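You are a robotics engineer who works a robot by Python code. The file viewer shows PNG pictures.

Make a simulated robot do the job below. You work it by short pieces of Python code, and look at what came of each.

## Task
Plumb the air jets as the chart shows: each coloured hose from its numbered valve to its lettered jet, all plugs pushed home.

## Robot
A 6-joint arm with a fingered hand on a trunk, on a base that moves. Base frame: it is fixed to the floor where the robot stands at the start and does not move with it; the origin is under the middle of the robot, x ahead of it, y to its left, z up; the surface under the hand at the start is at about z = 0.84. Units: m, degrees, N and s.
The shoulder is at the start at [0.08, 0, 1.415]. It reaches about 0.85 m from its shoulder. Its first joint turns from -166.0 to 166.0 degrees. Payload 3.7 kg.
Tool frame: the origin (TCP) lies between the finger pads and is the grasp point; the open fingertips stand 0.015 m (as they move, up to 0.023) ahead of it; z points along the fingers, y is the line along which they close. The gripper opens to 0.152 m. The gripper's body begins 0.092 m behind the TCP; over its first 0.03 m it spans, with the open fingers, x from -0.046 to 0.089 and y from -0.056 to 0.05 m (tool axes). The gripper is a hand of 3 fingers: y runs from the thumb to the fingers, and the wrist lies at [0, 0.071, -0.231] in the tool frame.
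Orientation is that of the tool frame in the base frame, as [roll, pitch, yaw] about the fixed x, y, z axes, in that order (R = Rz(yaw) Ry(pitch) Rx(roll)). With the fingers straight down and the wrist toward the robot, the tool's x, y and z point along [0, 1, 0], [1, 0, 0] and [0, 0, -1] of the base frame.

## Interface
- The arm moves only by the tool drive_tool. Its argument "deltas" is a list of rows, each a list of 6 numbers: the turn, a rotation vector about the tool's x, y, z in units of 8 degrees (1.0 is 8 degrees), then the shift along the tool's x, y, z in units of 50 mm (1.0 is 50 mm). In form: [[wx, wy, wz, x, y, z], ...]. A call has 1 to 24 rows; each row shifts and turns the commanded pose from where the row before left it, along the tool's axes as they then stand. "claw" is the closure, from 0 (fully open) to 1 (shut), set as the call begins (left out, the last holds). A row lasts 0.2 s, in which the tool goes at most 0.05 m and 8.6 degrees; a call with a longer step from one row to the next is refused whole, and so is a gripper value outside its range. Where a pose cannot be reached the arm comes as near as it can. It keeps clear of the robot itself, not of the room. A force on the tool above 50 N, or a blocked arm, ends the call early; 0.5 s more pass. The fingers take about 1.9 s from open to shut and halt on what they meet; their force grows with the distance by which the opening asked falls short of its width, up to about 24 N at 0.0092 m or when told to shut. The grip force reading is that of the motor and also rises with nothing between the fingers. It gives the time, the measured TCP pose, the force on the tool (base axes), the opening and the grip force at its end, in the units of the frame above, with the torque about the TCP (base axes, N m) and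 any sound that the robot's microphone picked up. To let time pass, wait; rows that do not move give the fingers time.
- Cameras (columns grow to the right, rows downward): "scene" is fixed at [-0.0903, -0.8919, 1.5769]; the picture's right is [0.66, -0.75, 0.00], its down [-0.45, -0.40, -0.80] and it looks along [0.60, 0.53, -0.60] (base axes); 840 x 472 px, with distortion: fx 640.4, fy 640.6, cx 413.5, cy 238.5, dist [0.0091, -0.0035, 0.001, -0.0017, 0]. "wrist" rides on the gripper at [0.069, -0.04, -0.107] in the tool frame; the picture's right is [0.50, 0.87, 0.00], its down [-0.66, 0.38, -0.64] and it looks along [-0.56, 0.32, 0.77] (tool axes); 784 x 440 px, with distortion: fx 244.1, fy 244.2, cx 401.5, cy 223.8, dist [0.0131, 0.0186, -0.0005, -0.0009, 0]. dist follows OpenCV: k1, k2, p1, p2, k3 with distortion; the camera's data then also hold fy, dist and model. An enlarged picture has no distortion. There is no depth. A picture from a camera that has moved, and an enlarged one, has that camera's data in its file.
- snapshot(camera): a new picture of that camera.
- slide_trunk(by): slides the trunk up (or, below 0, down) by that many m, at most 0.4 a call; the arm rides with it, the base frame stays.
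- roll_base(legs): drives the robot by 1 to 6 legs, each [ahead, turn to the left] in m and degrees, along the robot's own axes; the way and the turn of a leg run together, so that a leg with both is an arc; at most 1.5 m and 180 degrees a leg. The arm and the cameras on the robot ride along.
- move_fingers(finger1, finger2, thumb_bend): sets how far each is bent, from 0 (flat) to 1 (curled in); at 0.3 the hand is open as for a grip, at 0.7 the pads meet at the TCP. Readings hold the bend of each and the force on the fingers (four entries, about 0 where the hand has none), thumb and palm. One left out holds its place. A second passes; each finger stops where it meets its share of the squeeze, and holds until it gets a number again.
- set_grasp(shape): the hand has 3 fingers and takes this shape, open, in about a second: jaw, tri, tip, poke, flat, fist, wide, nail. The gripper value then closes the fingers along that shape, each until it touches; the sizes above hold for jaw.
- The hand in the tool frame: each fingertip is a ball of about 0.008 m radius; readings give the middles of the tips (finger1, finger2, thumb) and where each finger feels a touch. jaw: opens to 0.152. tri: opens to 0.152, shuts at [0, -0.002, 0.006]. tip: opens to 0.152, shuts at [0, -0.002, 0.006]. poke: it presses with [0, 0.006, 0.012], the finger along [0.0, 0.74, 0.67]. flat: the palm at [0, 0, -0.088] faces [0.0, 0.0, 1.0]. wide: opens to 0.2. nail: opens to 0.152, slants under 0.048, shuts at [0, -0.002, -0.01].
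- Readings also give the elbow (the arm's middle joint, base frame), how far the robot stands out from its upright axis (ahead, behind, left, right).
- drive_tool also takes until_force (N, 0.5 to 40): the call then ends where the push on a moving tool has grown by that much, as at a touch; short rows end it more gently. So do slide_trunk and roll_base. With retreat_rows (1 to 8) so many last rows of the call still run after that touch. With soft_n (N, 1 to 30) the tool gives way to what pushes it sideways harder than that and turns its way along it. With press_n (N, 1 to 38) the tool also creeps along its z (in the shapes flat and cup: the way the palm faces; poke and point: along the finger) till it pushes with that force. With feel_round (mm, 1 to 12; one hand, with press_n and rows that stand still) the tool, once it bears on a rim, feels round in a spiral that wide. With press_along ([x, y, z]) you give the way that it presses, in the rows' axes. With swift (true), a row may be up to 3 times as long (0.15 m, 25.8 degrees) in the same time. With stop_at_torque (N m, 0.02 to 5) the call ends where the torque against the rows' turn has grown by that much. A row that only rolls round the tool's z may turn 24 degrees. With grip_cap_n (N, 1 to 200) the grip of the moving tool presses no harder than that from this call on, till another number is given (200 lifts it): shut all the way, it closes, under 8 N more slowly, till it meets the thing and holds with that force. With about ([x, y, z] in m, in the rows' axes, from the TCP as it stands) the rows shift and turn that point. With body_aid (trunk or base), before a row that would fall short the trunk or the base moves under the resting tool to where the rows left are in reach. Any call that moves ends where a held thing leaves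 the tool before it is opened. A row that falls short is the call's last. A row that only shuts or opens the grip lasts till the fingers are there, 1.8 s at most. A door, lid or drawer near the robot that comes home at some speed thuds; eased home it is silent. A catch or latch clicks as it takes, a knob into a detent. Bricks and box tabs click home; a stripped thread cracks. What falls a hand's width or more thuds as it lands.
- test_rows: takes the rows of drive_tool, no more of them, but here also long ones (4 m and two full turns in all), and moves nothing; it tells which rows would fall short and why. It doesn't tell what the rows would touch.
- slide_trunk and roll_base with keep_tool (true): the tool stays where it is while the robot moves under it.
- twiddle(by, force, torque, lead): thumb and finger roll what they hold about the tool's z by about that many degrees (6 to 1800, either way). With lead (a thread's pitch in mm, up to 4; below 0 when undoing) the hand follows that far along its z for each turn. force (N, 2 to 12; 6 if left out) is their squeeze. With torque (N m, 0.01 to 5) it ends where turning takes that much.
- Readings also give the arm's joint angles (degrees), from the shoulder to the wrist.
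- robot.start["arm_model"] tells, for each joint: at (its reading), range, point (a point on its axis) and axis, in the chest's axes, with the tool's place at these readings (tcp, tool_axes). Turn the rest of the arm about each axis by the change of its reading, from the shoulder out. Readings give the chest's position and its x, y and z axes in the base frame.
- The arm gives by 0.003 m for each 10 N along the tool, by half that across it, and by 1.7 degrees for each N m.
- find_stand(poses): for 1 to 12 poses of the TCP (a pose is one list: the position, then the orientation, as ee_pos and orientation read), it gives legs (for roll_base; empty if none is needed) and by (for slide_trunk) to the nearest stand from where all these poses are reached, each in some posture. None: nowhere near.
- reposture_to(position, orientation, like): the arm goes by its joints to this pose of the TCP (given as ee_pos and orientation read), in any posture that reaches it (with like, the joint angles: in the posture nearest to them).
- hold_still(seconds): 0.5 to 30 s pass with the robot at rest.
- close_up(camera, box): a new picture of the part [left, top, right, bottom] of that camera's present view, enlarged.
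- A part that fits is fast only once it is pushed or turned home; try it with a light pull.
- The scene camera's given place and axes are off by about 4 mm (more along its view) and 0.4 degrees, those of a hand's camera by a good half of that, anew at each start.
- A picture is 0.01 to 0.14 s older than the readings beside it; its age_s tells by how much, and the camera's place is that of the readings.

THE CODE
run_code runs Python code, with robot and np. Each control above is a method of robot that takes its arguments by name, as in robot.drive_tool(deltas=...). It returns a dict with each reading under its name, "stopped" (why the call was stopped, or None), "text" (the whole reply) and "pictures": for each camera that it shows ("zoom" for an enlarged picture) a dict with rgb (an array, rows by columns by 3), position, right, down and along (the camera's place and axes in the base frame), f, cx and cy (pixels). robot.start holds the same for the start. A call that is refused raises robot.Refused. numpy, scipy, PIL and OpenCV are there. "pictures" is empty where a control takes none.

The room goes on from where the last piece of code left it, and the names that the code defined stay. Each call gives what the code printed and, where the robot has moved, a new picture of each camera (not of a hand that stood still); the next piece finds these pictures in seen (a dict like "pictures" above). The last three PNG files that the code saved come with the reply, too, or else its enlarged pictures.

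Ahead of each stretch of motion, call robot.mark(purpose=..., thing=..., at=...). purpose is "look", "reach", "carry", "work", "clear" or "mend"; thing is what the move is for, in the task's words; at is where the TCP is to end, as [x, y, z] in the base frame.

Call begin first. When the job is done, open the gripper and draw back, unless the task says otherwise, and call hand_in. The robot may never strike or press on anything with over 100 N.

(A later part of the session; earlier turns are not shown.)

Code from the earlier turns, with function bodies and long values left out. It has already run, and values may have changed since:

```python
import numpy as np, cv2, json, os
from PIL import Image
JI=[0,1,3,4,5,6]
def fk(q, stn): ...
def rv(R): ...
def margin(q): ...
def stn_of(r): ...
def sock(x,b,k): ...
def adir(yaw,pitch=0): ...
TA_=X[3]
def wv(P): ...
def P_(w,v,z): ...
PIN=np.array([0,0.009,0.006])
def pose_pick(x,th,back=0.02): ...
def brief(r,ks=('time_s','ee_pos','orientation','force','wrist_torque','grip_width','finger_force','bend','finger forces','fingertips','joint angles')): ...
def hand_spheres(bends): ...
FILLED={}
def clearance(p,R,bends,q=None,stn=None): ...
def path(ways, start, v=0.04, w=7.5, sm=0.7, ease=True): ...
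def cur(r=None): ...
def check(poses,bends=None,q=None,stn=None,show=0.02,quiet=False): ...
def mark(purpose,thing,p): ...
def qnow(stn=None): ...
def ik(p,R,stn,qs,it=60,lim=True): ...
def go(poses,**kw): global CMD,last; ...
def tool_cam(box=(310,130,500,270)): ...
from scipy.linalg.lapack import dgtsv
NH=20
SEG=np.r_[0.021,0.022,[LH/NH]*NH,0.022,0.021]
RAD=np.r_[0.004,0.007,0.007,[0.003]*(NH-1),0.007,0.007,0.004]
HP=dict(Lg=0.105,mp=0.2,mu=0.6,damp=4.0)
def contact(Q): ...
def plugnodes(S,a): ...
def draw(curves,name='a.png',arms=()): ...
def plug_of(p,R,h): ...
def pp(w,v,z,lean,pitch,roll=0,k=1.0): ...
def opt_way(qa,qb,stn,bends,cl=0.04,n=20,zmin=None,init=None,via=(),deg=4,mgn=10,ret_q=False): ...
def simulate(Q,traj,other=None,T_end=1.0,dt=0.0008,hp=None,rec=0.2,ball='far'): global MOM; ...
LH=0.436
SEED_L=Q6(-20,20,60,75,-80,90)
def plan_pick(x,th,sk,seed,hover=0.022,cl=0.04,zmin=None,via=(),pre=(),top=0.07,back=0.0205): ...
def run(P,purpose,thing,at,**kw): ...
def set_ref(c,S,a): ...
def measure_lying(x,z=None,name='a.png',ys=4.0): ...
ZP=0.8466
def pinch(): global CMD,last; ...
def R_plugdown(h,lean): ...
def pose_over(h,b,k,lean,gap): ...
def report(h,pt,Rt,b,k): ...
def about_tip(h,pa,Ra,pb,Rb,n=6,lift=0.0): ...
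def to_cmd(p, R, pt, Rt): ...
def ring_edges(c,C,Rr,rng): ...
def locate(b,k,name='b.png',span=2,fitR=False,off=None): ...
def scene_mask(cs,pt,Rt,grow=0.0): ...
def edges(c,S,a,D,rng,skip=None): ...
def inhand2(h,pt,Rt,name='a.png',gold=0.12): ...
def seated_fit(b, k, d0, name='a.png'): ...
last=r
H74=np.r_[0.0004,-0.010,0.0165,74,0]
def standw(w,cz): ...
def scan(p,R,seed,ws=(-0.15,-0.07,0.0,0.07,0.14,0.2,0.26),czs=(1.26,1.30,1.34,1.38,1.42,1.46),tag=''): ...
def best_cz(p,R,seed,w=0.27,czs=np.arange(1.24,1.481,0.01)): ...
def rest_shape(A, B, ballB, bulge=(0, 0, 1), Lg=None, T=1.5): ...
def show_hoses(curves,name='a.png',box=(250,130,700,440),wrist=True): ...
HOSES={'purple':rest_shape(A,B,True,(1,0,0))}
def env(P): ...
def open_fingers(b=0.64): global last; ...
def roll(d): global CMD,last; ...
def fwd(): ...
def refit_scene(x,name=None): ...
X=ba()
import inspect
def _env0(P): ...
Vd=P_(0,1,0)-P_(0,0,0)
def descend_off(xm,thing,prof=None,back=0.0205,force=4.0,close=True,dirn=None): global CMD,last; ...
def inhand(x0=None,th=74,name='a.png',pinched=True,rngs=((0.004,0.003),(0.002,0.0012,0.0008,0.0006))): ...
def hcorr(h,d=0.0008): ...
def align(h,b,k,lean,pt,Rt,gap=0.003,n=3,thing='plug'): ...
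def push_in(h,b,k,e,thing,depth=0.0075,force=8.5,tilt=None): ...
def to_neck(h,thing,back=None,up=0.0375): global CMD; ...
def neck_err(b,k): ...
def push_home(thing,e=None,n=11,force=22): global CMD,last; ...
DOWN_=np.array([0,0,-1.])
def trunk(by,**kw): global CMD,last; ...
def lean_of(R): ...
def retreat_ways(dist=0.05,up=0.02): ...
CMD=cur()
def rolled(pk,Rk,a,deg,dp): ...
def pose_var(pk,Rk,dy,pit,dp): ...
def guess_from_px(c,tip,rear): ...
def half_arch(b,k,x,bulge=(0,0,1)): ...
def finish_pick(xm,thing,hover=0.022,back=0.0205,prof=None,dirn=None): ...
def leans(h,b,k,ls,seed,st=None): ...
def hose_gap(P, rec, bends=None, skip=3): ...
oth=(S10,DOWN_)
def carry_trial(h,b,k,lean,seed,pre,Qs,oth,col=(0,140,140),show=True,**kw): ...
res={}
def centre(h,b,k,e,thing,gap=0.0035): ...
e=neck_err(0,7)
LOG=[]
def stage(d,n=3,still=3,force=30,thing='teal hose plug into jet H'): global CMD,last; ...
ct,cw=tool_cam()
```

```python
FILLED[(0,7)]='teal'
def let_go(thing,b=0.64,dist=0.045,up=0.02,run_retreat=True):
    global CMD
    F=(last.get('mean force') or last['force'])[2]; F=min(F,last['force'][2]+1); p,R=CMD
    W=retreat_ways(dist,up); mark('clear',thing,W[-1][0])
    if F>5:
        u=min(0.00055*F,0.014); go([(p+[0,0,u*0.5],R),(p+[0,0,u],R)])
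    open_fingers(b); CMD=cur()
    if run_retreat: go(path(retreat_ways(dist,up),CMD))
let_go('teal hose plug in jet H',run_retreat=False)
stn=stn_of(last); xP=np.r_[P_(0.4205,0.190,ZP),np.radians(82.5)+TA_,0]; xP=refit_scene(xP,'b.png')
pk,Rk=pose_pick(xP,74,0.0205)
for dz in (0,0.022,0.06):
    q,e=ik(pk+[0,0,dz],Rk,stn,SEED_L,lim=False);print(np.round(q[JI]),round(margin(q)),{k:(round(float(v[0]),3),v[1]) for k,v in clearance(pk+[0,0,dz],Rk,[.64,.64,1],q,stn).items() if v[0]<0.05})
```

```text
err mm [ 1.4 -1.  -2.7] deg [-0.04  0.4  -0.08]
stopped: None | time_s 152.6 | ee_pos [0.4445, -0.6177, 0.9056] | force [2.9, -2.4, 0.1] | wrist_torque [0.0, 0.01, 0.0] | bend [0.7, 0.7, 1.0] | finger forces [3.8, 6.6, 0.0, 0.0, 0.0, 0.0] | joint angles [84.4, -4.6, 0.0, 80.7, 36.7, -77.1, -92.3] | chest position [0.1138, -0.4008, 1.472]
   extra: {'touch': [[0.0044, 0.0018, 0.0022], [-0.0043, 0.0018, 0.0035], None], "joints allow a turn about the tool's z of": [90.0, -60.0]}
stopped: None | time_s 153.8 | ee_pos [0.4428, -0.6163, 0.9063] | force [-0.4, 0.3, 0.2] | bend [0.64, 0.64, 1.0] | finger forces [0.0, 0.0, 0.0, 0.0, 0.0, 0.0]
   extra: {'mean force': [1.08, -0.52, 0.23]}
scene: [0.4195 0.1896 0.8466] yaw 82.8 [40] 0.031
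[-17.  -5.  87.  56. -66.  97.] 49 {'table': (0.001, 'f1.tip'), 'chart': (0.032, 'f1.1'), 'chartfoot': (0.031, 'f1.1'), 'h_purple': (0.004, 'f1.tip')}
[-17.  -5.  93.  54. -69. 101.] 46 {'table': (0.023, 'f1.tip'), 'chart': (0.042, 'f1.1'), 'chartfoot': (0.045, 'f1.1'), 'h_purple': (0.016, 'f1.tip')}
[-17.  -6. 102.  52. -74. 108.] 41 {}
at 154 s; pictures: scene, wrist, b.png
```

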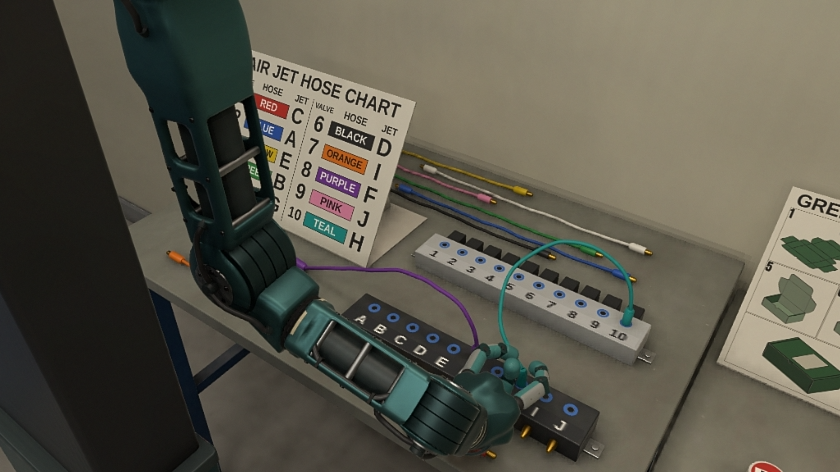

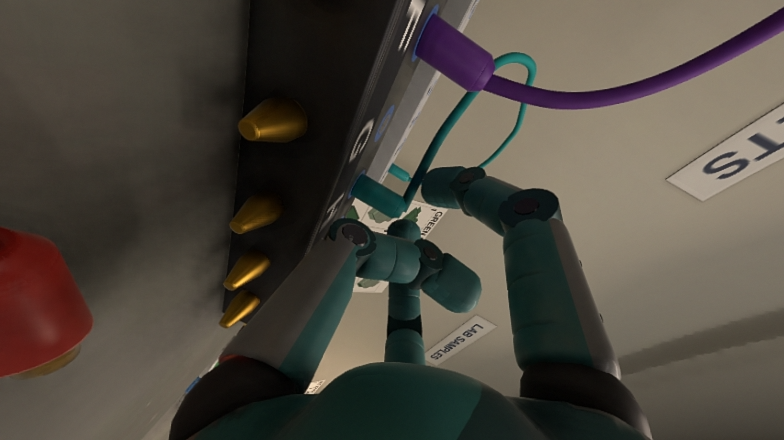

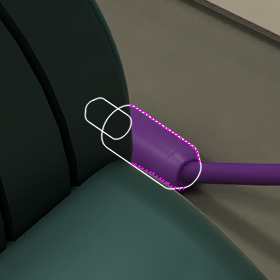

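```python
HOSES['teal']=res[0.12]
P,pk,Rk,ok=plan_pick(xP,74,0,SEED_L,pre=retreat_ways(0.045,0.025),cl=0.035,top=0.06)
for i,(a,b) in enumerate(P): print(i,np.round(wv(a+b@PIN),3),np.round(wv(b[:,2]),2))
print(ok)
```

```text
rows 21 ikerr 0.0000 margin 11 (5, [68, -2, 103, 32, -104, -40]) max dq 15 end [-17, -5, 93, 54, -69, 101] {'table': (0.0231, 'f1.tip', 20), 'plugH': (0.0096, 'f2.tip', 0), 'h_purple': (0.0165, 'f1.tip', 20), 'h_teal': (0.007, 'f2.tip', 0)}
0 [0.372 0.659 0.922] [ 0.97  0.   -0.25]
1 [0.356 0.66  0.94 ] [ 0.97 -0.   -0.26]
2 [0.361 0.664 0.962] [ 0.96 -0.01 -0.29]
3 [0.382 0.666 0.978] [ 0.94 -0.   -0.33]
4 [0.411 0.663 0.986] [ 0.92  0.02 -0.39]
5 [0.441 0.656 0.987] [ 0.89  0.05 -0.45]
6 [0.471 0.641 0.983] [ 0.86  0.09 -0.5 ]
7 [0.497 0.619 0.978] [ 0.82  0.11 -0.55]
8 [0.516 0.592 0.972] [ 0.78  0.12 -0.61]
9 [0.529 0.561 0.965] [ 0.74  0.11 -0.66]
10 [0.535 0.525 0.96 ] [ 0.68  0.09 -0.73]
11 [0.534 0.488 0.955] [ 0.62  0.06 -0.79]
12 [0.527 0.448 0.951] [ 0.54  0.01 -0.84]
13 [0.514 0.408 0.948] [ 0.45 -0.04 -0.89]
14 [0.497 0.368 0.945] [ 0.35 -0.09 -0.93]
15 [0.478 0.326 0.941] [ 0.26 -0.14 -0.96]
16 [0.458 0.285 0.933] [ 0.17 -0.19 -0.97]
17 [0.437 0.247 0.922] [ 0.1  -0.23 -0.97]
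18 [0.422 0.22  0.905] [ 0.05 -0.26 -0.96]
19 [0.417 0.211 0.884] [ 0.04 -0.27 -0.96]
20 [0.417 0.21  0.871] [ 0.03 -0.27 -0.96]
True
at 154 s; pictures: none, as the robot has not moved
```

```python
SH=wv(sock(X,0,7)); res2={}
for Lg in (0.13,0.14,0.15):
    Q0=res[0.12].copy(); S0_=Q0[0]+np.array([0,0,0.013])
    Qe,rec=simulate(Q0,[(0,S0_,DOWN_),(0.3,SH,DOWN_)],other=oth,ball='held',hp=dict(HP,Lg=Lg,damp=6),T_end=3); res2[Lg]=Qe; print(Lg,Qe[np.argmax(Qe[:,2])],Qe[np.argmin(Qe[:,1])])
show_hoses([(res2[0.13],(255,255,0)),(res2[0.14],(255,0,0)),(res2[0.15],(255,255,255))],box=(400,190,700,440))
```

```text
0.13 [0.5874 0.6637 0.9758] [0.514  0.5661 0.9131]
0.14 [0.5752 0.6334 0.9978] [0.5061 0.5673 0.9593]
0.15 [0.5385 0.6248 1.0344] [0.4687 0.5897 1.0032]
at 155 s; pictures: a.png
```

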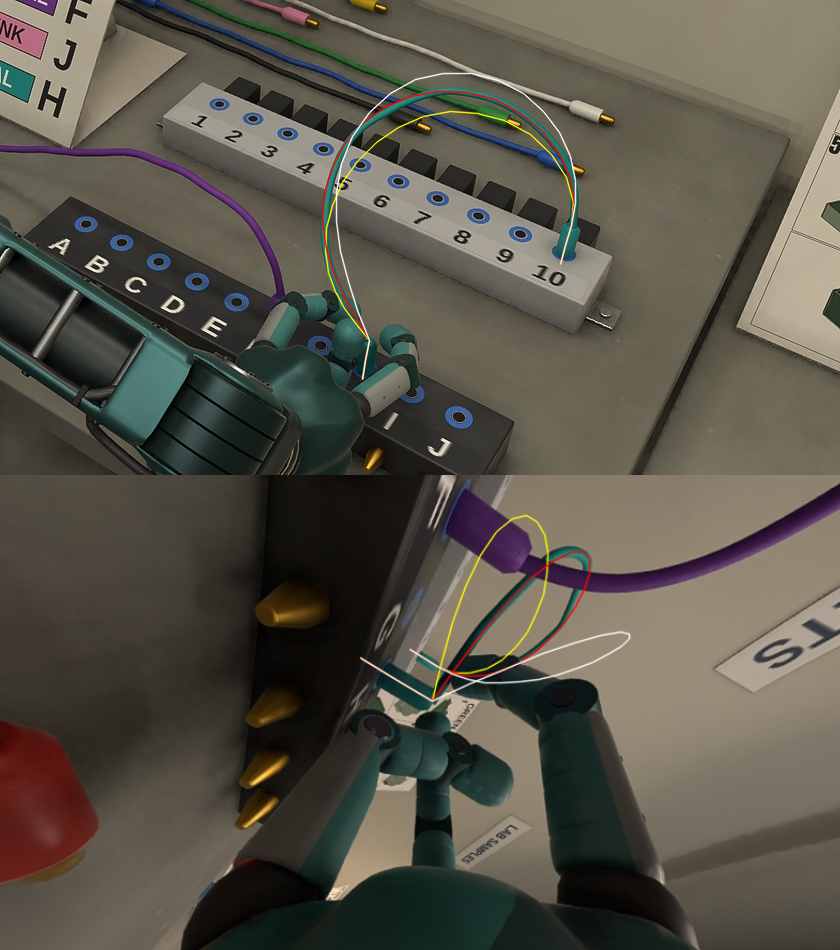

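```python
HOSES['teal']=res2[0.14]; print(np.round(HOSES['teal'],3))
P,pk,Rk,ok=plan_pick(xP,74,0,SEED_L,pre=retreat_ways(0.045,0.025),cl=0.04,top=0.06)
for i,(a,b) in enumerate(P): print(i,np.round(wv(a+b@PIN),3),np.round(wv(b[:,2]),2))
print(ok)
```

```text
[[0.381 0.661 0.865]
 [0.381 0.661 0.886]
 [0.381 0.661 0.908]
 [0.394 0.643 0.91 ]
 [0.406 0.625 0.912]
 [0.42  0.609 0.916]
 [0.435 0.594 0.921]
 [0.451 0.581 0.929]
 [0.469 0.572 0.938]
 [0.487 0.567 0.948]
 [0.506 0.567 0.959]
 [0.524 0.572 0.971]
 [0.541 0.582 0.981]
 [0.555 0.596 0.99 ]
 [0.566 0.614 0.995]
 [0.575 0.633 0.998]
 [0.581 0.654 0.996]
 [0.584 0.675 0.991]
 [0.585 0.695 0.981]
 [0.585 0.711 0.967]
 [0.583 0.724 0.949]
 [0.582 0.732 0.929]
 [0.581 0.735 0.907]
 [0.581 0.735 0.885]
 [0.581 0.735 0.864]]
rows 24 ikerr 0.0000 margin 10 (7, [63, -9, 108, 48, -105, -34]) max dq 14 end [-17, -5, 93, 54, -69, 101] {'table': (0.0231, 'f1.tip', 23), 'nozzles': (0.0249, 'f3.0', 0), 'plugH': (0.0091, 'f2.tip', 0), 'h_purple': (0.0165, 'f1.tip', 23), 'h_teal': (0.01, 'f2.tip', 0)}
0 [0.371 0.658 0.921] [ 0.97  0.   -0.25]
1 [0.35  0.653 0.935] [ 0.96  0.02 -0.28]
2 [0.341 0.64  0.953] [ 0.94  0.05 -0.33]
3 [0.353 0.627 0.976] [ 0.93  0.07 -0.36]
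4 [0.38  0.618 0.999] [ 0.94  0.05 -0.33]
5 [0.41  0.61  1.015] [ 0.96  0.02 -0.28]
6 [0.442 0.597 1.026] [ 0.97 -0.02 -0.26]
7 [0.472 0.579 1.032] [ 0.96 -0.06 -0.26]
8 [0.499 0.554 1.033] [ 0.95 -0.1  -0.29]
9 [0.519 0.524 1.028] [ 0.93 -0.12 -0.35]
10 [0.53  0.491 1.02 ] [ 0.89 -0.13 -0.43]
11 [0.532 0.457 1.01 ] [ 0.84 -0.12 -0.52]
12 [0.525 0.426 1.001] [ 0.78 -0.1  -0.61]
13 [0.51  0.398 0.994] [ 0.72 -0.07 -0.69]
14 [0.49  0.374 0.989] [ 0.65 -0.03 -0.76]
15 [0.468 0.353 0.985] [ 0.58  0.01 -0.82]
16 [0.446 0.332 0.98 ] [ 0.5   0.02 -0.87]
17 [0.428 0.309 0.971] [ 0.42 -0.   -0.91]
18 [0.417 0.285 0.956] [ 0.33 -0.05 -0.94]
19 [0.412 0.259 0.938] [ 0.23 -0.12 -0.97]
20 [0.413 0.234 0.922] [ 0.13 -0.19 -0.97]
21 [0.416 0.216 0.904] [ 0.06 -0.25 -0.97]
22 [0.417 0.21  0.884] [ 0.04 -0.27 -0.96]
23 [0.417 0.21  0.871] [ 0.03 -0.27 -0.96]
True
at 155 s; pictures: none, as the robot has not moved
```

```python
run(P,'reach','purple hose, free plug',pk)
xm=measure_lying(xP)
```

```text
err mm [-0.3  1.   0.9] deg [-0.   -0.2  -0.34]
stopped: None | time_s 159.9 | ee_pos [0.4362, -0.158, 0.8797] | force [0.1, 0.1, 0.0] | wrist_torque [0.0, -0.02, -0.02] | bend [0.64, 0.64, 1.0] | finger forces [0.0, 0.1, 0.1, 0.0, 0.0, 0.0] | joint angles [-17.8, -5.5, 0.0, 92.8, 54.2, -68.2, 101.9] | chest position [0.1122, -0.399, 1.4721]
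   extra: {"joints allow a turn about the tool's z of": [50.0, -80.0]}
plug [0.419  0.1915 0.8477] yaw 82.9 shift mm [-0.3 -2.   1.1] [98] 0.050
at 160 s; pictures: scene, wrist, a.png
```

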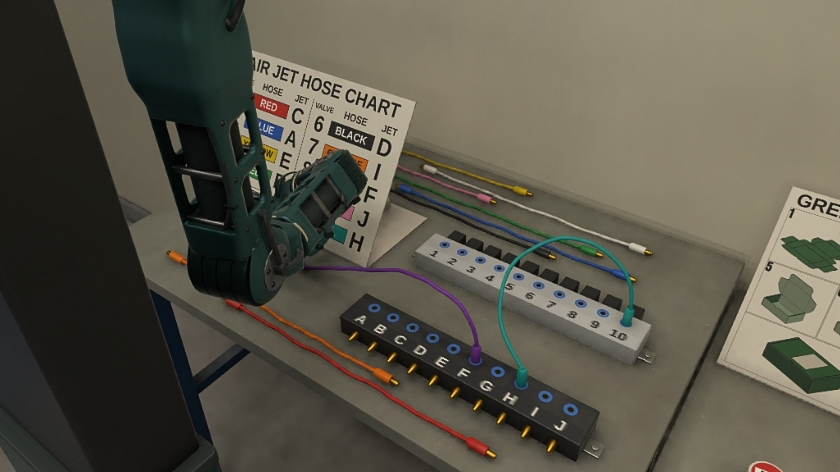

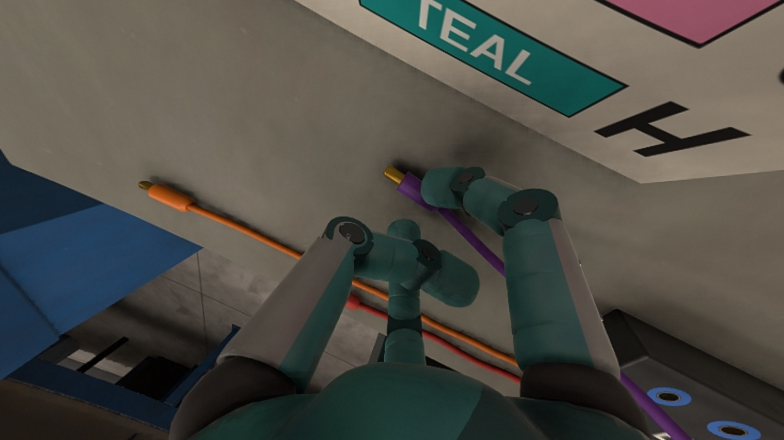

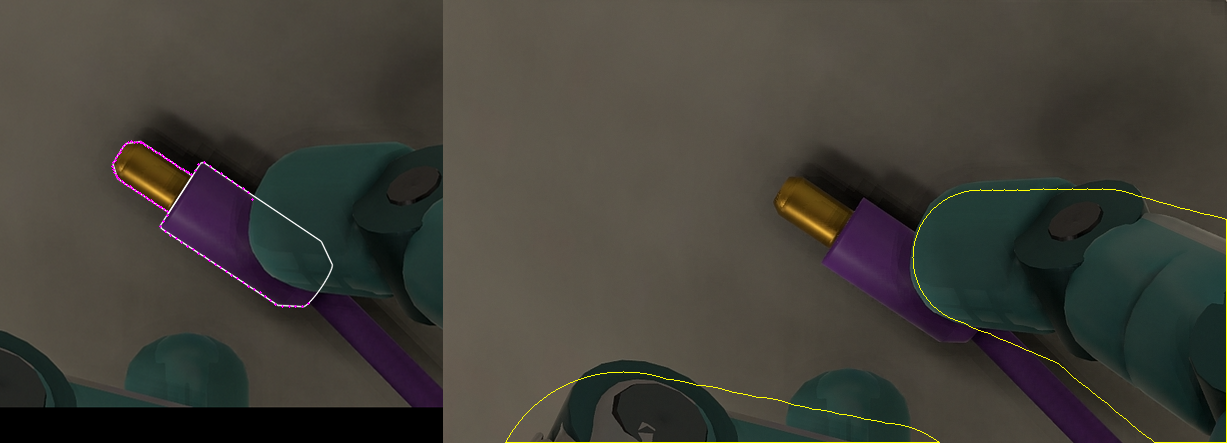

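```python
descend_off(xm,'purple hose, free plug'); h=inhand(H74)
stn=stn_of(last); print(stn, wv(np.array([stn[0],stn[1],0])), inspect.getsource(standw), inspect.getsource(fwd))
for w in (0.24,0.255,0.27):
  for lean in (0,10,20,30):
    o=[]
    for gap in (0.015,-0.008):
        p,R=pose_over(h,1,7,lean,gap); m,cz,q=best_cz(p,R,np.array([30,40,0,50,60,-90,140.]),w=w); o.append((round(m),cz and round(cz,2),None if q is None else np.round(q[JI]).astype(int).tolist()))
    print(w,lean,o)
```

```text
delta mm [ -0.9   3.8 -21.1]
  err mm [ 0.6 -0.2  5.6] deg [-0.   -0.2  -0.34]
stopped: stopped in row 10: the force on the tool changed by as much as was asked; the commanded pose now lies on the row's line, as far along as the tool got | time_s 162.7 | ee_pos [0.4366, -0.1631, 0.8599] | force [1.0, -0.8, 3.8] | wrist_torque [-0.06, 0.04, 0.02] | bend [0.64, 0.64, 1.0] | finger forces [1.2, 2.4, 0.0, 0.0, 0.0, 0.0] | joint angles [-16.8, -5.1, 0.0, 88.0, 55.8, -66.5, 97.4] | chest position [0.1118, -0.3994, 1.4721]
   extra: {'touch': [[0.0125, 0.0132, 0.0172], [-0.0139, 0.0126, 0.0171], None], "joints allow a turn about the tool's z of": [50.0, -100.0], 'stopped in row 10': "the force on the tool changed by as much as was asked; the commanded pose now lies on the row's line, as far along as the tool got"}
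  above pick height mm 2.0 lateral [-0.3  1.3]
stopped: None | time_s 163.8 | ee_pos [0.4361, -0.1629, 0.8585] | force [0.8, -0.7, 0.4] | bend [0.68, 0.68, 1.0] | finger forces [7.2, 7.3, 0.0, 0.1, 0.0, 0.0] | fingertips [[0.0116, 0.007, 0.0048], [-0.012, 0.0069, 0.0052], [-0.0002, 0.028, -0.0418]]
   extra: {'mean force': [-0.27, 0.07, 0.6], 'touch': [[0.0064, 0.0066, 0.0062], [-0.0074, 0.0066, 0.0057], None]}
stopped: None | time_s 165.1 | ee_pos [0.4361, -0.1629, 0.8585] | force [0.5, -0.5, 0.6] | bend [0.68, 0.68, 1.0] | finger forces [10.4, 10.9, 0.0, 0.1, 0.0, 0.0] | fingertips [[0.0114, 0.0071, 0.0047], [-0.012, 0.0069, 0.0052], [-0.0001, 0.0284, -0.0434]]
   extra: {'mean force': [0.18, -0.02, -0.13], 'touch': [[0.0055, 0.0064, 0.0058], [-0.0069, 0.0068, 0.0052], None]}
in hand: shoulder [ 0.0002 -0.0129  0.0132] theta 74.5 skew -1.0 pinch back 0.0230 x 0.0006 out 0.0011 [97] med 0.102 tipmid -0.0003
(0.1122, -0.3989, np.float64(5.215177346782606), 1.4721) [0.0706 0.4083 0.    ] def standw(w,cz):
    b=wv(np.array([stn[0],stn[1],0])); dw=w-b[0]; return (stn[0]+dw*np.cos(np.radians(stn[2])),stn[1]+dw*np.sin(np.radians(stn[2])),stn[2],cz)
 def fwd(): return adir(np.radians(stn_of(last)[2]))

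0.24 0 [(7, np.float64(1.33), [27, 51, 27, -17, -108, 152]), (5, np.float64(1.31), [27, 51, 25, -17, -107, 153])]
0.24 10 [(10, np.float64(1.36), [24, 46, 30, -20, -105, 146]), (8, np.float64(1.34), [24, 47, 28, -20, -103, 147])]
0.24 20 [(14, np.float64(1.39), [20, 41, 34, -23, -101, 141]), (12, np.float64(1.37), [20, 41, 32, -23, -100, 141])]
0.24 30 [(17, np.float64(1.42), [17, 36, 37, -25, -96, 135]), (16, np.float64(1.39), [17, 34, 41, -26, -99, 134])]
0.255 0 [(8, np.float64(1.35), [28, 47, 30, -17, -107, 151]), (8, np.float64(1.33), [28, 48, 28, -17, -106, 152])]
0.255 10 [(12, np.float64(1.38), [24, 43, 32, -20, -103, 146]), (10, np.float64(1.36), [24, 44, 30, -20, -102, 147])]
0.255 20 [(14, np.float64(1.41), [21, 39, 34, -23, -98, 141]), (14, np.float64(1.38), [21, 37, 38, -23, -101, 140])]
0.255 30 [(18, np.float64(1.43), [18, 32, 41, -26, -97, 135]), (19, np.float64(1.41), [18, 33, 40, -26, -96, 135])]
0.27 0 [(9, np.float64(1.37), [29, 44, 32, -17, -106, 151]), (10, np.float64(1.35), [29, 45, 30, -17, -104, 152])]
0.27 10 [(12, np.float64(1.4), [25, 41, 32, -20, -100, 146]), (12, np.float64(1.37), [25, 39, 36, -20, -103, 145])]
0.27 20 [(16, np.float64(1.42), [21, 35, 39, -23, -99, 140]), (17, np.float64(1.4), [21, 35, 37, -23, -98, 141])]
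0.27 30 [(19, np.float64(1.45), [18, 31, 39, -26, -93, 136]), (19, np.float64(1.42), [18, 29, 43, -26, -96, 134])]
at 165 s; pictures: scene, wrist, a.png
```

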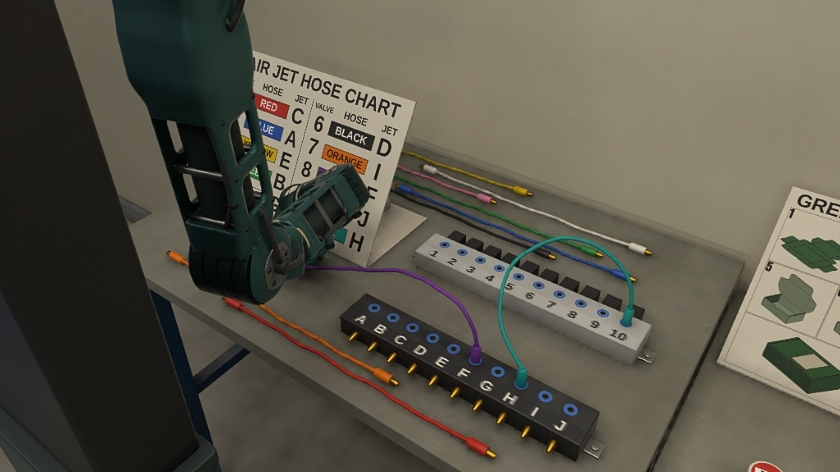

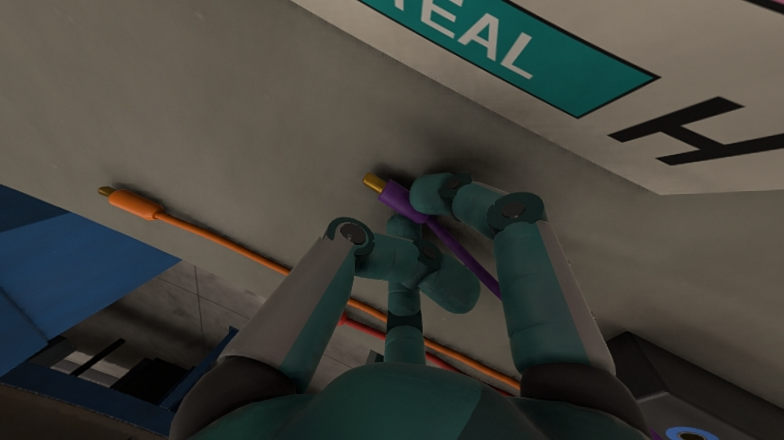

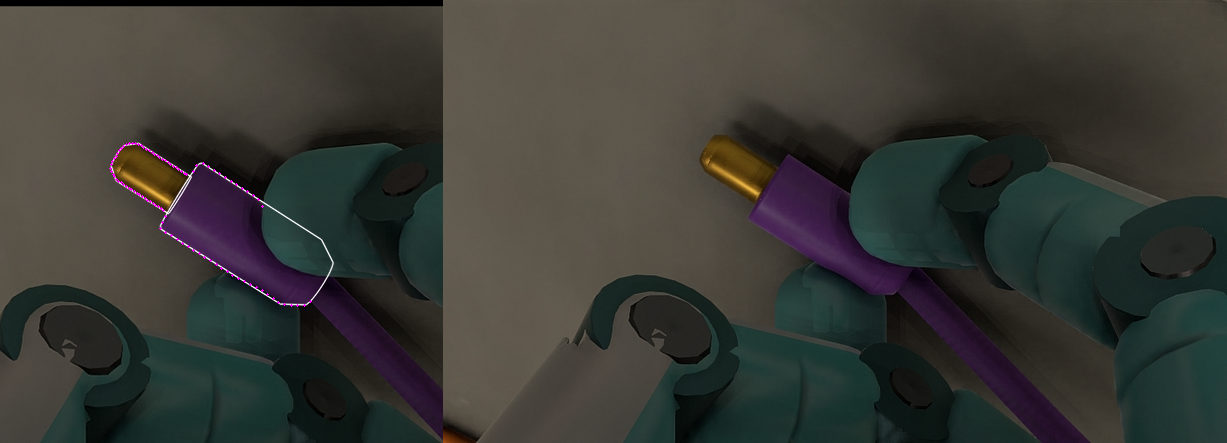

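```python
QsP=half_arch(0,5,xm)[::-1].copy(); HOSES.pop('purple',None); SF=wv(sock(X,0,5))
stn=stn_of(last); st1=stn; st2=standw(0.255,stn[3]); st3=standw(0.255,1.39)
def mixst(a,b,t): return tuple(np.array(a,float)*(1-t)+np.array(b,float)*t)
def ride(q,sts,n=6):
    out=[]
    for a,b in zip(sts[:-1],sts[1:]):
        for t in np.linspace(0,1,n+1)[1:]: s=mixst(a,b,t); p,R=fk(q,s)[:2]; out.append((p,R,s))
    return out
def ride_clear(q,sts,bends=None):
    w={}
    for p,R,s in ride(q,sts):
        for k,(d,n) in clearance(p,R,bends or last['bend'],q,s).items():
            if d<w.get(k,(9,))[0]: w[k]=(round(float(d),3),n)
    return w
for v in (0.40,0.43,0.46):
  for lean in (75,55,35):
    for pit in (30,55,80):
        p,R,_=pp(0.42,v,1.01,lean,pit); q,e=ik(p,R,st1,np.array([0,10,0,90,10,-100,120.]),lim=False); w=ride_clear(q,[st1,st2,st3])
        print(v,lean,pit,np.round(q[JI]),round(margin(q)),{k:x for k,x in w.items() if x[0]<0.04})
```

```text
0.4 75 30 [  -2.    0.  125.   28. -115.  121.] 0 {'chart': (0.013, 'body')}
0.4 75 55 [ -21.    6.  114.    1. -119.  125.] -4 {'chart': (-0.039, 'flange')}
0.4 75 80 [ -31.   12.   91.  -19. -119.  129.] -4 {'chart': (-0.045, 'fore'), 'chartfoot': (-0.002, 'flange')}
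0.4 55 30 [  -2.   -0.  126.   22. -108.  137.] 7 {'chart': (0.019, 'body')}
0.4 55 55 [ -16.   10.  108.    1. -117.  141.] -2 {'chart': (-0.02, 'body')}
0.4 55 80 [ -24.   19.   80.  -14. -119.  143.] -4 {'chart': (-0.048, 'body'), 'chartfoot': (0.021, 'flange')}
0.4 35 30 [  -2.   -0.  126.   14. -103.  153.] 12 {'chart': (0.029, 'body')}
0.4 35 55 [ -11.   13.  104.    0. -116.  156.] -1 {'chart': (0.001, 'body')}
0.4 35 80 [ -16.   24.   72.   -9. -119.  158.] -4 {'chart': (-0.029, 'flange')}
0.43 75 30 [   4.    0.  125.   29. -117.  115.] -2 {}
0.43 75 55 [ -15.    4.  115.    1. -119.  120.] -4 {'chart': (-0.01, 'flange')}
0.43 75 80 [ -27.   10.   94.  -20. -119.  124.] -4 {'valves': (0.033, 'f3.0'), 'coils': (0.034, 'f3.0'), 'chart': (-0.044, 'fore'), 'chartfoot': (0.028, 'flange')}
0.43 55 30 [   4.    0.  125.   24. -110.  131.] 5 {}
0.43 55 55 [ -11.    9.  110.    1. -117.  136.] -2 {'chart': (0.009, 'flange')}
0.43 55 80 [ -20.   17.   83.  -16. -119.  139.] -4 {'coils': (0.033, 'f3.0'), 'chart': (-0.04, 'fore')}
0.43 35 30 [   4.   -0.  126.   17. -104.  147.] 11 {}
0.43 35 55 [  -7.   12.  105.    1. -116.  151.] -1 {'chart': (0.031, 'body')}
0.43 35 80 [ -12.   23.   74.  -11. -119.  153.] -4 {'coils': (0.038, 'f3.0'), 'chart': (0.0, 'flange')}
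0.46 75 30 [  11.    1.  125.   30. -120.  110.] -5 {}
0.46 75 55 [ -10.    3.  116.    1. -119.  114.] -4 {'chart': (0.019, 'flange')}
0.46 75 80 [ -23.    8.   97.  -21. -118.  119.] -3 {'valves': (0.033, 'f3.0'), 'coils': (0.033, 'f3.0'), 'chart': (-0.044, 'fore')}
0.46 55 30 [  11.    1.  125.   26. -112.  126.] 3 {}
0.46 55 55 [  -6.    8.  110.    1. -118.  131.] -3 {'chart': (0.037, 'flange')}
0.46 55 80 [ -16.   16.   86.  -17. -119.  134.] -4 {'coils': (0.033, 'f3.0'), 'chart': (-0.018, 'fore')}
0.46 35 30 [  10.    1.  125.   19. -106.  142.] 9 {}
0.46 35 55 [  -2.   12.  105.    1. -116.  146.] -1 {}
0.46 35 80 [  -8.   22.   76.  -12. -119.  149.] -4 {'coils': (0.038, 'f3.0'), 'chart': (0.023, 'fore')}
at 165 s; pictures: none, as the robot has not moved
```

```python
print(SEG,RAD,NH,LH)
def seg_seg(A,B,C,D):
    u=B-A; v=D-C; w=A-C; a=(u*u).sum(1); b=(u*v).sum(1); c=(v*v).sum(1); d=(u*w).sum(1); e=(v*w).sum(1); den=a*c-b*b+1e-14
    s=np.clip((b*e-c*d)/den,0,1); t=np.clip((b*s+e)/c,0,1); s=np.clip((b*t-d)/a,0,1); return s,t,w+u*s[:,None]-v*t[:,None]
def msim(HS_,drive=None,hand=None,T_end=1.5,dt=0.0008,rec=0.2,damp=3.0,hh=True,Lg=0.14,mu_h=0.5):
    # HS_: name -> (nodes with the clamped plug first, (R fixed, L fixed)); drive=(name,end,[(t,S,a)]); hand=[(t,spheres in w,v,z,r)]
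    names=list(HS_); n=25; H=len(names); Q=np.vstack([HS_[k][0] for k in names]).astype(float); V=np.zeros_like(Q)
    m=np.full(n,LH/NH); m[:3]=m[-3:]=HP['mp']/3; m[2]+=0.011; m[-3]+=0.011; w=np.tile(1/m,H); kb=np.full(n-2,Lg**3*9.81/(LH/NH)**3); kb[0]*=4; kb[-1]*=4; kb[1]*=2; kb[-2]=0
    KB=np.tile(np.r_[kb,0,0],H)[:-2]; SG=np.tile(np.r_[SEG,1.0],H)[:-1]; act=np.tile(np.r_[np.ones(n-1),0],H)[:-1]; RD=np.tile(RAD,H); SR=np.tile(np.r_[0.007,0.007,np.full(n-5,0.003),0.007,0.007,0],H)[:-1]
    for i,k in enumerate(names):
        if HS_[k][1][0]: w[i*n:i*n+3]=0
        if HS_[k][1][1]: w[i*n+n-3:i*n+n]=0
    T=0; idx=None
    if drive:
        i=names.index(drive[0]); idx=i*n+(np.array([0,1,2]) if drive[1]==0 else np.array([n-1,n-2,n-3])); w[idx]=0; T=drive[2][-1][0]
    if hand: T=max(T,hand[-1][0])
    N=int((T+T_end)/dt); tt=np.arange(N)*dt
    if drive:
        ts=[t[0] for t in drive[2]]; K=np.array([plugnodes(t[1],t[2]) for t in drive[2]]).reshape(-1,9); KK=np.stack([np.interp(tt,ts,K[:,j]) for j in range(9)],1).reshape(N,3,3)
    if hand: th=np.array([t[0] for t in hand]); SP=np.array([t[1] for t in hand])
    act=act*((w[:-1]+w[1:])>0); hid=np.repeat(np.arange(H),n)[:-1]; real=np.tile(np.r_[np.ones(n-1),0],H)[:-1]>0; fr=(w>0)[:,None]; g=np.array([0,0,-9.81])*fr; out=[]; ev={}; mom=[]
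    inner=np.tile(np.r_[0,np.ones(n-2),0],H)[1:-1,None]*fr[1:-1]; od0=-w[1:-1]*act[1:]*act[:-1]; dg=w[:-1]+w[1:]+1e-3; nr=int(round(rec/dt)); Sp=None
    for k in range(N):
        E=np.diff(Q,axis=0)/SG[:,None]*(LH/NH); C=(E[1:]-E[:-1])*KB[:,None]; F=np.zeros_like(Q); F[:-2]-=C; F[1:-1]+=2*C; F[2:]-=C
        if k%nr==0:
            out.append(Q.reshape(H,n,3).copy())
            if drive and drive[1]==0: mom.append(np.linalg.norm(np.cross(E[idx[1]],E[idx[2]]))*kb[1]/9.81)
        V+=dt*(F*w[:,None]+g); V*=1-(damp if tt[k]<T+0.3 else 7)*dt; V[1:-1]+=0.02*(V[2:]+V[:-2]-2*V[1:-1])*inner
        Qn=Q+dt*V*fr
        if drive: Qn[idx]=KK[k]
        E=np.diff(Qn,axis=0); L=np.linalg.norm(E,axis=1); t=E/L[:,None]; od=od0*(t[1:]*t[:-1]).sum(1)
        lam=dgtsv(od,dg,od.copy(),(L-SG)*act)[3]; G=t*(lam*act)[:,None]; Qn[:-1]+=G*w[:-1,None]; Qn[1:]-=G*w[1:,None]
        if hand:
            j=min(np.searchsorted(th,tt[k],'right'),len(th)-1); f=min(1,(tt[k]-th[j-1])/(th[j]-th[j-1])); So=Sp; Sp=SP[j-1]*(1-f)+SP[j]*f
            if So is None: So=Sp
        if k%15==0:
            M=(Qn[1:]+Qn[:-1])/2
            if hh and H>1:
                D=((M[:,None]-M[None])**2).sum(2); I,J=np.nonzero((D<0.036**2)&(hid[:,None]<hid[None])&real[:,None]&real[None]&((act[:,None]+act[None])>0))
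            else: I=J=np.zeros(0,int)
            if hand:
                D=np.linalg.norm(M[:,None]-Sp[None,:,:3],axis=2)-Sp[None,:,3]; I2,J2=np.nonzero((D<0.024)&(act[:,None]>0))
            else: I2=np.zeros(0,int)
        if len(I):
            s,t2,D=seg_seg(Qn[I],Qn[I+1],Qn[J],Qn[J+1]); d=np.linalg.norm(D,axis=1)+1e-9; pen=SR[I]+SR[J]-d; c=pen>0
            if c.any():
                i_,j_,s,t2,pen=I[c],J[c],s[c],t2[c],pen[c]; nn_=D[c]/d[c,None]; cf=np.stack([1-s,s,t2-1,-t2],1); nd=np.stack([i_,i_+1,j_,j_+1],1); ws=(cf**2*w[nd]).sum(1)+1e-6
                rel=((Qn[nd]-Q[nd])*cf[:,:,None]).sum(1); rel-=nn_*(rel*nn_).sum(1)[:,None]; cor=nn_*pen[:,None]-rel*np.minimum(1,mu_h*pen/(np.linalg.norm(rel,axis=1)+1e-12))[:,None]
                np.add.at(Qn,nd.ravel(),(0.5*cor[:,None,:]*(cf*w[nd]/ws[:,None])[:,:,None]).reshape(-1,3))
                if k%25==0:
                    for a,b in zip(hid[i_],hid[j_]): ev.setdefault((names[a],names[b]),[]).append(tt[k])
        if len(I2):
            A=Qn[I2]; u=Qn[I2+1]-A; Cc=Sp[J2,:3]; s=np.clip(((Cc-A)*u).sum(1)/(u*u).sum(1),0,1); D=A+u*s[:,None]-Cc; d=np.linalg.norm(D,axis=1)+1e-9; pen=SR[I2]+Sp[J2,3]-d; c=pen>0
            if c.any():
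                i_,s,pen=I2[c],s[c],np.minimum(pen[c],0.0006); nn_=D[c]/d[c,None]; cf=np.stack([1-s,s],1); nd=np.stack([i_,i_+1],1); ws=(cf**2*w[nd]).sum(1)+8
                rel=((Qn[nd]-Q[nd])*cf[:,:,None]).sum(1)-(Sp-So)[J2[c],:3]; rel-=nn_*(rel*nn_).sum(1)[:,None]; cor=nn_*pen[:,None]-rel*np.minimum(1,0.6*pen/(np.linalg.norm(rel,axis=1)+1e-12))[:,None]
                np.add.at(Qn,nd.ravel(),(0.4*cor[:,None,:]*(cf*w[nd]/ws[:,None])[:,:,None]).reshape(-1,3))
                if k%25==0:
                    for a,b in zip(hid[i_],J2[c]): ev.setdefault((names[a],SPN[b]),[]).append(tt[k])
        if k%3==0: s0,nn=contact(Qn); Qr=Qn.copy()
        pen=RD-(s0+((Qn-Qr)*nn).sum(1)); c=(pen>0)&(w>0)
        if c.any():
            Qn[c]+=nn[c]*pen[c,None]; D=Qn[c]-Q[c]; D-=nn[c]*(D*nn[c]).sum(1)[:,None]; Qn[c]-=D*np.minimum(1,HP['mu']*pen[c]/(np.linalg.norm(D,axis=1)+1e-12))[:,None]
        V=(Qn-Q)/dt; Q=Qn
    print('  touches:',{'%s/%s'%k:(round(float(v[0]),1),round(float(v[-1]),1)) for k,v in ev.items()},'T %.1f'%T,('max moment %.4f'%max(mom)) if mom else '')
    return {k:Q.reshape(H,n,3)[i] for i,k in enumerate(names)},{k:[o[i] for o in out] for i,k in enumerate(names)}
SPN=hand_spheres([.68,.68,1])[1]+['upper']*4+['fore']*5
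def spheres_at(p,R,q,st,bends):
    S,N=hand_spheres(bends); pts=fk(q,st)[2]; ex=[np.r_[pts[1]*(1-t)+pts[2]*t,0.062] for t in np.linspace(0.25,1,4)]+[np.r_[pts[3]*(1-t)+pts[4]*t,0.044] for t in np.linspace(0,1,5)]
    A=np.vstack([np.c_[S[:,:3]@R.T+p,S[:,3]],ex]); A[:,:3]=wv(A[:,:3]); return A
COL=dict(red=(210,30,30),blue=(30,60,210),yellow=(200,170,0),green=(20,150,40),white=(130,130,130),black=(0,0,0),orange=(240,120,10),purple=(120,0,160),pink=(240,110,170),teal=(0,150,150))
class Plan:
    # a chain of arm paths, base rolls and trunk slides, checked and timed before anything moves
    def __init__(s,bends=None):
        s.st=tuple(map(float,stn_of(last))); s.q=qnow(); s.pose=(CMD[0].copy(),CMD[1].copy()); s.t=0; s.bends=bends or last['bend']; s.fr=[(0,s.pose[0],s.pose[1],s.q,s.st)]; s.steps=[]; s.ok=True
        s.q=ik(s.pose[0],s.pose[1],s.st,s.q,lim=False)[0]
    def arm(s,W,v=0.045,w=8.0,sm=0.7,show=0.025):
        P=path(W,s.pose,v=v,w=w,sm=sm); _,mm,em,wo=check(P,s.bends,q=s.q,stn=s.st,show=show); s.ok&=bool(mm>1 and em<1e-3)
        for p,R in P: s.q=ik(p,R,s.st,s.q,lim=False)[0]; s.t+=0.2; s.fr.append((s.t,p,R,s.q,s.st))
        s.pose=P[-1]; s.t+=0.5; s.fr.append((s.t,)+s.fr[-1][1:]); s.steps.append(('arm',P)); return s
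    def way(s,goal,seed,pre=(),post=(),cl=0.035,via=(),zmin=None,mgn=8,init=None,**kw):
        qb,e=ik(goal[0],goal[1],s.st,seed,lim=False); assert e<1e-3 and margin(qb)>0,(np.round(qb),e); qa=s.q
        for w_ in pre: qa=ik(w_[0],w_[1],s.st,qa,lim=False)[0]
        W=opt_way(qa,qb,s.st,s.bends,cl=cl,via=via,zmin=zmin,mgn=mgn,init=init); W[-1]=goal[:2]; return s.arm(list(pre)+W+list(post),**kw)
    def _ride(s,st2,T,keep):
        n=int(np.ceil(T/0.2)); a=s.st; wo={}; mm=99
        for u in np.linspace(0,1,n+1)[1:]:
            st=mixst(a,st2,u*u*(3-2*u))
            if keep: s.q,e=ik(s.pose[0],s.pose[1],st,s.q,lim=False); p,R=s.pose; mm=min(mm,margin(s.q) if e<1e-3 else -99)
            else: p,R=fk(s.q,st)[:2]
            s.t+=T/n; s.fr.append((s.t,p,R,s.q,st))
            for k,(d,nm) in clearance(p,R,s.bends,s.q,st).items():
                if d<wo.get(k,(9,))[0]: wo[k]=(round(float(d),3),nm)
        print('ride',{k:v for k,v in wo.items() if v[0]<0.03},'margin %.0f'%mm if keep else ''); s.ok&=mm>1; s.st=st2; s.pose=(p,R); s.t+=0.4; s.fr.append((s.t,)+s.fr[-1][1:]); return s
    def roll(s,w,keep=False):
        d=w-wv(np.array([s.st[0],s.st[1],0]))[0]; a=np.radians(s.st[2]); s.steps.append(('roll',d,keep)); return s._ride((s.st[0]+d*np.cos(a),s.st[1]+d*np.sin(a),s.st[2],s.st[3]),1.0+abs(d)/(0.08 if keep else 0.15),keep)
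    def trunk(s,cz,keep=False):
        d=cz-s.st[3]; s.steps.append(('trunk',d,keep)); return s._ride(s.st[:3]+(cz,),0.6+abs(d)/(0.05 if keep else 0.1),keep)
    def sim(s,state,name=None,end=None,h=None,png='a.png',every=3,**kw):
        drive=None if name is None else (name,end,[(f[0],)+plug_of(f[1],f[2],h) for f in s.fr])
        hand=[(f[0],spheres_at(f[1],f[2],f[3],f[4],s.bends)) for f in s.fr]; fin,rec=msim(state,drive,hand,**kw); s.fin=fin; s.rec=rec
        lt=lambda c:tuple(int(235*0.7+0.3*x) for x in c)
        draw([(c,lt(COL[k]),1) for k in rec for c in rec[k][::every]]+[(fin[k],COL[k],3) for k in fin],png); return fin
    def show(s,h,step=1):
        for f in s.fr[::step]: a,b=plug_of(f[1],f[2],h); print('%.1f'%f[0],np.round(a,3),np.round(b,2),'%.0f'%lean_of(f[2]),np.round(f[3][JI]).astype(int))
ST={'teal':(res2[0.14][::-1].copy(),(1,1)),'purple':(QsP[::-1].copy(),(1,0))}
import time; t0=time.time()
pl=Plan(); p,R=CMD
pl.way(pp(0.44,0.43,1.005,35,30),np.array([4,0,0,126,17,-104,147.]),pre=[(p+[0,0,0.03]+Vd*0.004,R,0.7)])
pl.roll(0.255).trunk(1.39)
ph,Rh=pose_over(h,1,7,20,0.012); out=adir(TA_+np.radians(20))
pl.way((ph+out*0.035+[0,0,0.01],Rh),np.array([21,37,0,38,-23,-101,140.]),post=[(ph,Rh,0.5)],cl=0.03)
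pl.sim(ST,'purple',1,h); pl.show(h,2); print(pl.ok,time.time()-t0)
```

```text
[0.021  0.022  0.0218 0.0218 0.0218 0.0218 0.0218 0.0218 0.0218 0.0218 0.0218 0.0218 0.0218 0.0218 0.0218 0.0218 0.0218 0.0218 0.0218 0.0218 0.0218 0.0218
 0.022  0.021 ] [0.004 0.007 0.007 0.003 0.003 0.003 0.003 0.003 0.003 0.003 0.003 0.003 0.003 0.003 0.003 0.003 0.003 0.003 0.003 0.003 0.003 0.003 0.007 0.007 0.004] 20 0.436
rows 10 ikerr 0.0000 margin 12 (9, [4, 3, 121, 17, -103, 147]) max dq 7 end [4, 3, 121, 17, -103, 147] {'table': (0.0207, 'f2.tip', 0)}
ride {} 
ride {} 
rows 12 ikerr 0.0000 margin 11 (11, [21, 36, 43, -23, -104, 139]) max dq 12 end [21, 36, 43, -23, -104, 139] {'coils': (0.0196, 'f3.0', 11)}
  touches: {'purple/f2.tip': (8.6, 9.1), 'purple/f2.1': (9.0, 11.3)} T 9.9 
0.0 [0.419 0.191 0.849] [ 0.11 -0.99  0.01] 262 [-17  -5  88  56 -66  97]
0.4 [0.424 0.211 0.882] [ 0.16 -0.99 -0.03] 263 [-14  -7  98  51 -72 106]
0.8 [0.438 0.269 0.912] [ 0.34 -0.93 -0.16] 275 [ -8  -6 107  42 -80 121]
1.2 [0.449 0.328 0.941] [ 0.51 -0.81 -0.3 ] 352 [ -3  -4 114  32 -88 133]
1.6 [0.454 0.382 0.97 ] [ 0.63 -0.65 -0.42] 31 [  1  -1 119  23 -96 142]
2.0 [0.456 0.419 0.993] [ 0.7  -0.51 -0.49] 35 [   4    3  121   17 -103  147]
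2.7 [0.46  0.419 0.993] [ 0.7  -0.51 -0.49] 35 [   4    3  121   17 -103  147]
3.1 [0.485 0.419 0.993] [ 0.7  -0.51 -0.49] 35 [   4    3  121   17 -103  147]
3.4 [0.525 0.42  0.993] [ 0.7  -0.51 -0.49] 35 [   4    3  121   17 -103  147]
3.8 [0.571 0.42  0.993] [ 0.7  -0.51 -0.49] 35 [   4    3  121   17 -103  147]
4.2 [0.612 0.421 0.993] [ 0.7  -0.51 -0.49] 35 [   4    3  121   17 -103  147]
4.5 [0.637 0.421 0.993] [ 0.7  -0.51 -0.49] 35 [   4    3  121   17 -103  147]
5.1 [0.64  0.421 0.993] [ 0.7  -0.51 -0.49] 35 [   4    3  121   17 -103  147]
5.5 [0.64  0.421 0.98 ] [ 0.7  -0.51 -0.49] 35 [   4    3  121   17 -103  147]
5.8 [0.64  0.421 0.952] [ 0.7  -0.51 -0.49] 35 [   4    3  121   17 -103  147]
6.2 [0.64  0.421 0.923] [ 0.7  -0.51 -0.49] 35 [   4    3  121   17 -103  147]
6.6 [0.64  0.421 0.911] [ 0.7  -0.51 -0.49] 35 [   4    3  121   17 -103  147]
7.2 [0.651 0.428 0.904] [ 0.69 -0.48 -0.54] 28 [   4    6  115   15 -103  149]
7.6 [0.671 0.458 0.884] [ 0.63 -0.33 -0.7 ] 22 [   5   16   97    7 -104  152]
8.0 [0.675 0.498 0.873] [ 0.51 -0.16 -0.85] 23 [   5   24   77   -3 -102  154]
8.4 [0.663 0.554 0.88 ] [ 0.3  -0.06 -0.95] 21 [   9   34   54  -11 -101  151]
8.8 [0.63  0.621 0.902] [ 0.08 -0.03 -1.  ] 19 [  16   43   33  -17 -100  146]
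9.2 [0.592 0.657 0.906] [ 0. -0. -1.] 20 [  20   38   39  -23 -103  140]
9.9 [0.581 0.661 0.902] [ 0.  0. -1.] 20 [  21   36   43  -23 -104  139]
True 5.7229437828063965
at 165 s; pictures: a.png
```

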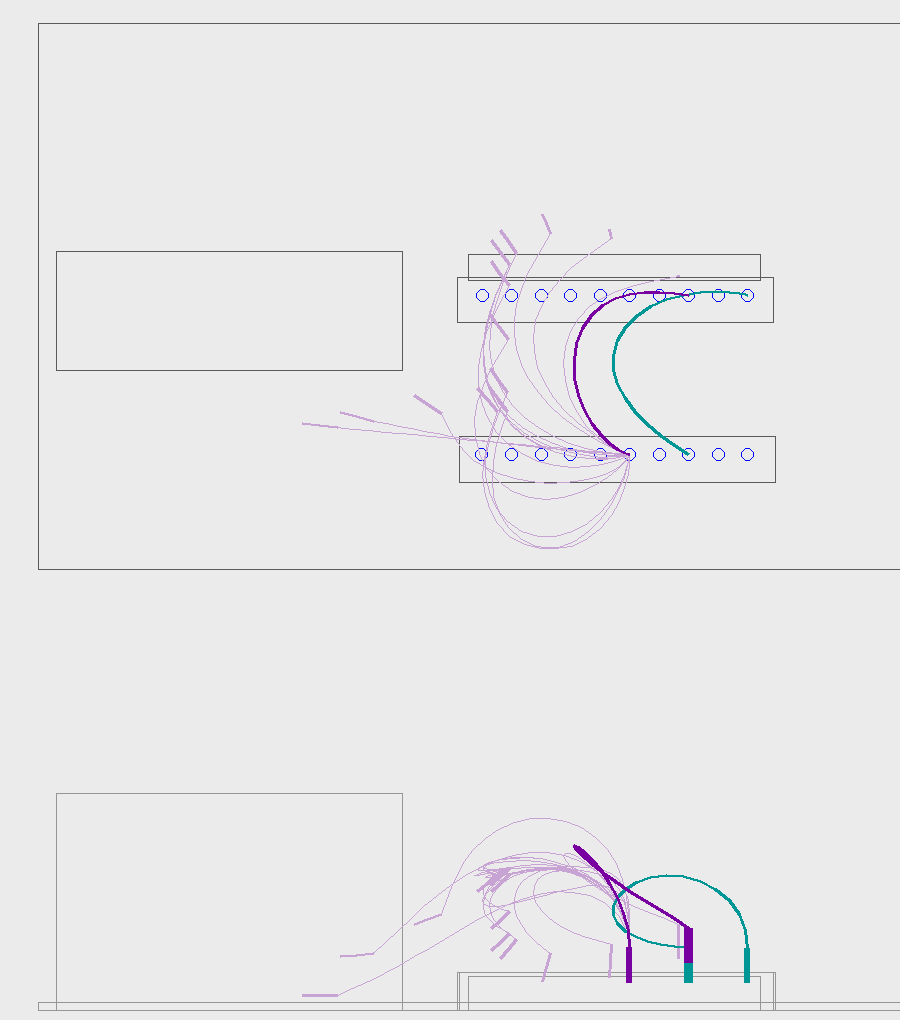

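```python
pl=Plan(); p,R=CMD
pl.way(pp(0.44,0.43,1.005,35,30),np.array([4,0,0,126,17,-104,147.]),pre=[(p+[0,0,0.03]+Vd*0.004,R,0.7)])
pl.roll(0.255).trunk(1.39)
pl.way((ph+out*0.035+[0,0,0.008],Rh),np.array([21,37,0,38,-23,-101,140.]),post=[(ph,Rh,0.5)],cl=0.03,zmin=0.918,mgn=6)
pl.sim(ST,'purple',1,h); pl.show(h,2); print(pl.ok)
def roll(d,keep=False):
    global last,CMD
    r=robot.roll_base(legs=[[float(d),0]],**({'keep_tool':True} if keep else {})); last=r; brief(r,('time_s','ee_pos','force','finger forces','robot x, y, heading','chest position')); CMD=cur(); s=stn_of(last); print('  base w,v',wv(np.array([s[0],s[1],0]))[:2],'heading %.1f'%s[2]); return r
```

```text
rows 10 ikerr 0.0000 margin 12 (9, [4, 3, 121, 17, -103, 147]) max dq 7 end [4, 3, 121, 17, -103, 147] {'table': (0.0207, 'f2.tip', 0)}
ride {} 
ride {} 
rows 12 ikerr 0.0000 margin 6 (4, [10, 24, 83, -1, -109, 143]) max dq 12 end [21, 36, 43, -23, -104, 139] {'coils': (0.0196, 'f3.0', 11)}
  touches: {'purple/f2.tip': (8.4, 9.1), 'purple/f2.1': (9.0, 11.3)} T 9.9 
0.0 [0.419 0.191 0.849] [ 0.11 -0.99  0.01] 262 [-17  -5  88  56 -66  97]
0.4 [0.424 0.211 0.882] [ 0.16 -0.99 -0.03] 263 [-14  -7  98  51 -72 106]
0.8 [0.438 0.269 0.912] [ 0.34 -0.93 -0.16] 275 [ -8  -6 107  42 -80 121]
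1.2 [0.449 0.328 0.941] [ 0.51 -0.81 -0.3 ] 352 [ -3  -4 114  32 -88 133]
1.6 [0.454 0.382 0.97 ] [ 0.63 -0.65 -0.42] 31 [  1  -1 119  23 -96 142]
2.0 [0.456 0.419 0.993] [ 0.7  -0.51 -0.49] 35 [   4    3  121   17 -103  147]
2.7 [0.46  0.419 0.993] [ 0.7  -0.51 -0.49] 35 [   4    3  121   17 -103  147]
3.1 [0.485 0.419 0.993] [ 0.7  -0.51 -0.49] 35 [   4    3  121   17 -103  147]
3.4 [0.525 0.42  0.993] [ 0.7  -0.51 -0.49] 35 [   4    3  121   17 -103  147]
3.8 [0.571 0.42  0.993] [ 0.7  -0.51 -0.49] 35 [   4    3  121   17 -103  147]
4.2 [0.612 0.421 0.993] [ 0.7  -0.51 -0.49] 35 [   4    3  121   17 -103  147]
4.5 [0.637 0.421 0.993] [ 0.7  -0.51 -0.49] 35 [   4    3  121   17 -103  147]
5.1 [0.64  0.421 0.993] [ 0.7  -0.51 -0.49] 35 [   4    3  121   17 -103  147]
5.5 [0.64  0.421 0.98 ] [ 0.7  -0.51 -0.49] 35 [   4    3  121   17 -103  147]
5.8 [0.64  0.421 0.952] [ 0.7  -0.51 -0.49] 35 [   4    3  121   17 -103  147]
6.2 [0.64  0.421 0.923] [ 0.7  -0.51 -0.49] 35 [   4    3  121   17 -103  147]
6.6 [0.64  0.421 0.911] [ 0.7  -0.51 -0.49] 35 [   4    3  121   17 -103  147]
7.2 [0.646 0.435 0.907] [ 0.69 -0.48 -0.54] 33 [   4    5  117   15 -104  147]
7.6 [0.661 0.483 0.901] [ 0.6  -0.37 -0.71] 30 [   7   15  102    7 -108  145]
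8.0 [0.667 0.533 0.9  ] [ 0.46 -0.25 -0.85] 26 [  10   24   83   -1 -109  143]
8.4 [0.657 0.581 0.9  ] [ 0.29 -0.14 -0.95] 23 [  13   33   61  -10 -107  142]
8.8 [0.628 0.629 0.905] [ 0.08 -0.04 -1.  ] 21 [  16   41   37  -18 -102  143]
9.2 [0.591 0.657 0.905] [ 0. -0. -1.] 20 [  20   38   38  -23 -103  140]
9.9 [0.581 0.661 0.902] [ 0.  0. -1.] 20 [  21   36   43  -23 -104  139]
True
at 165 s; pictures: a.png
```

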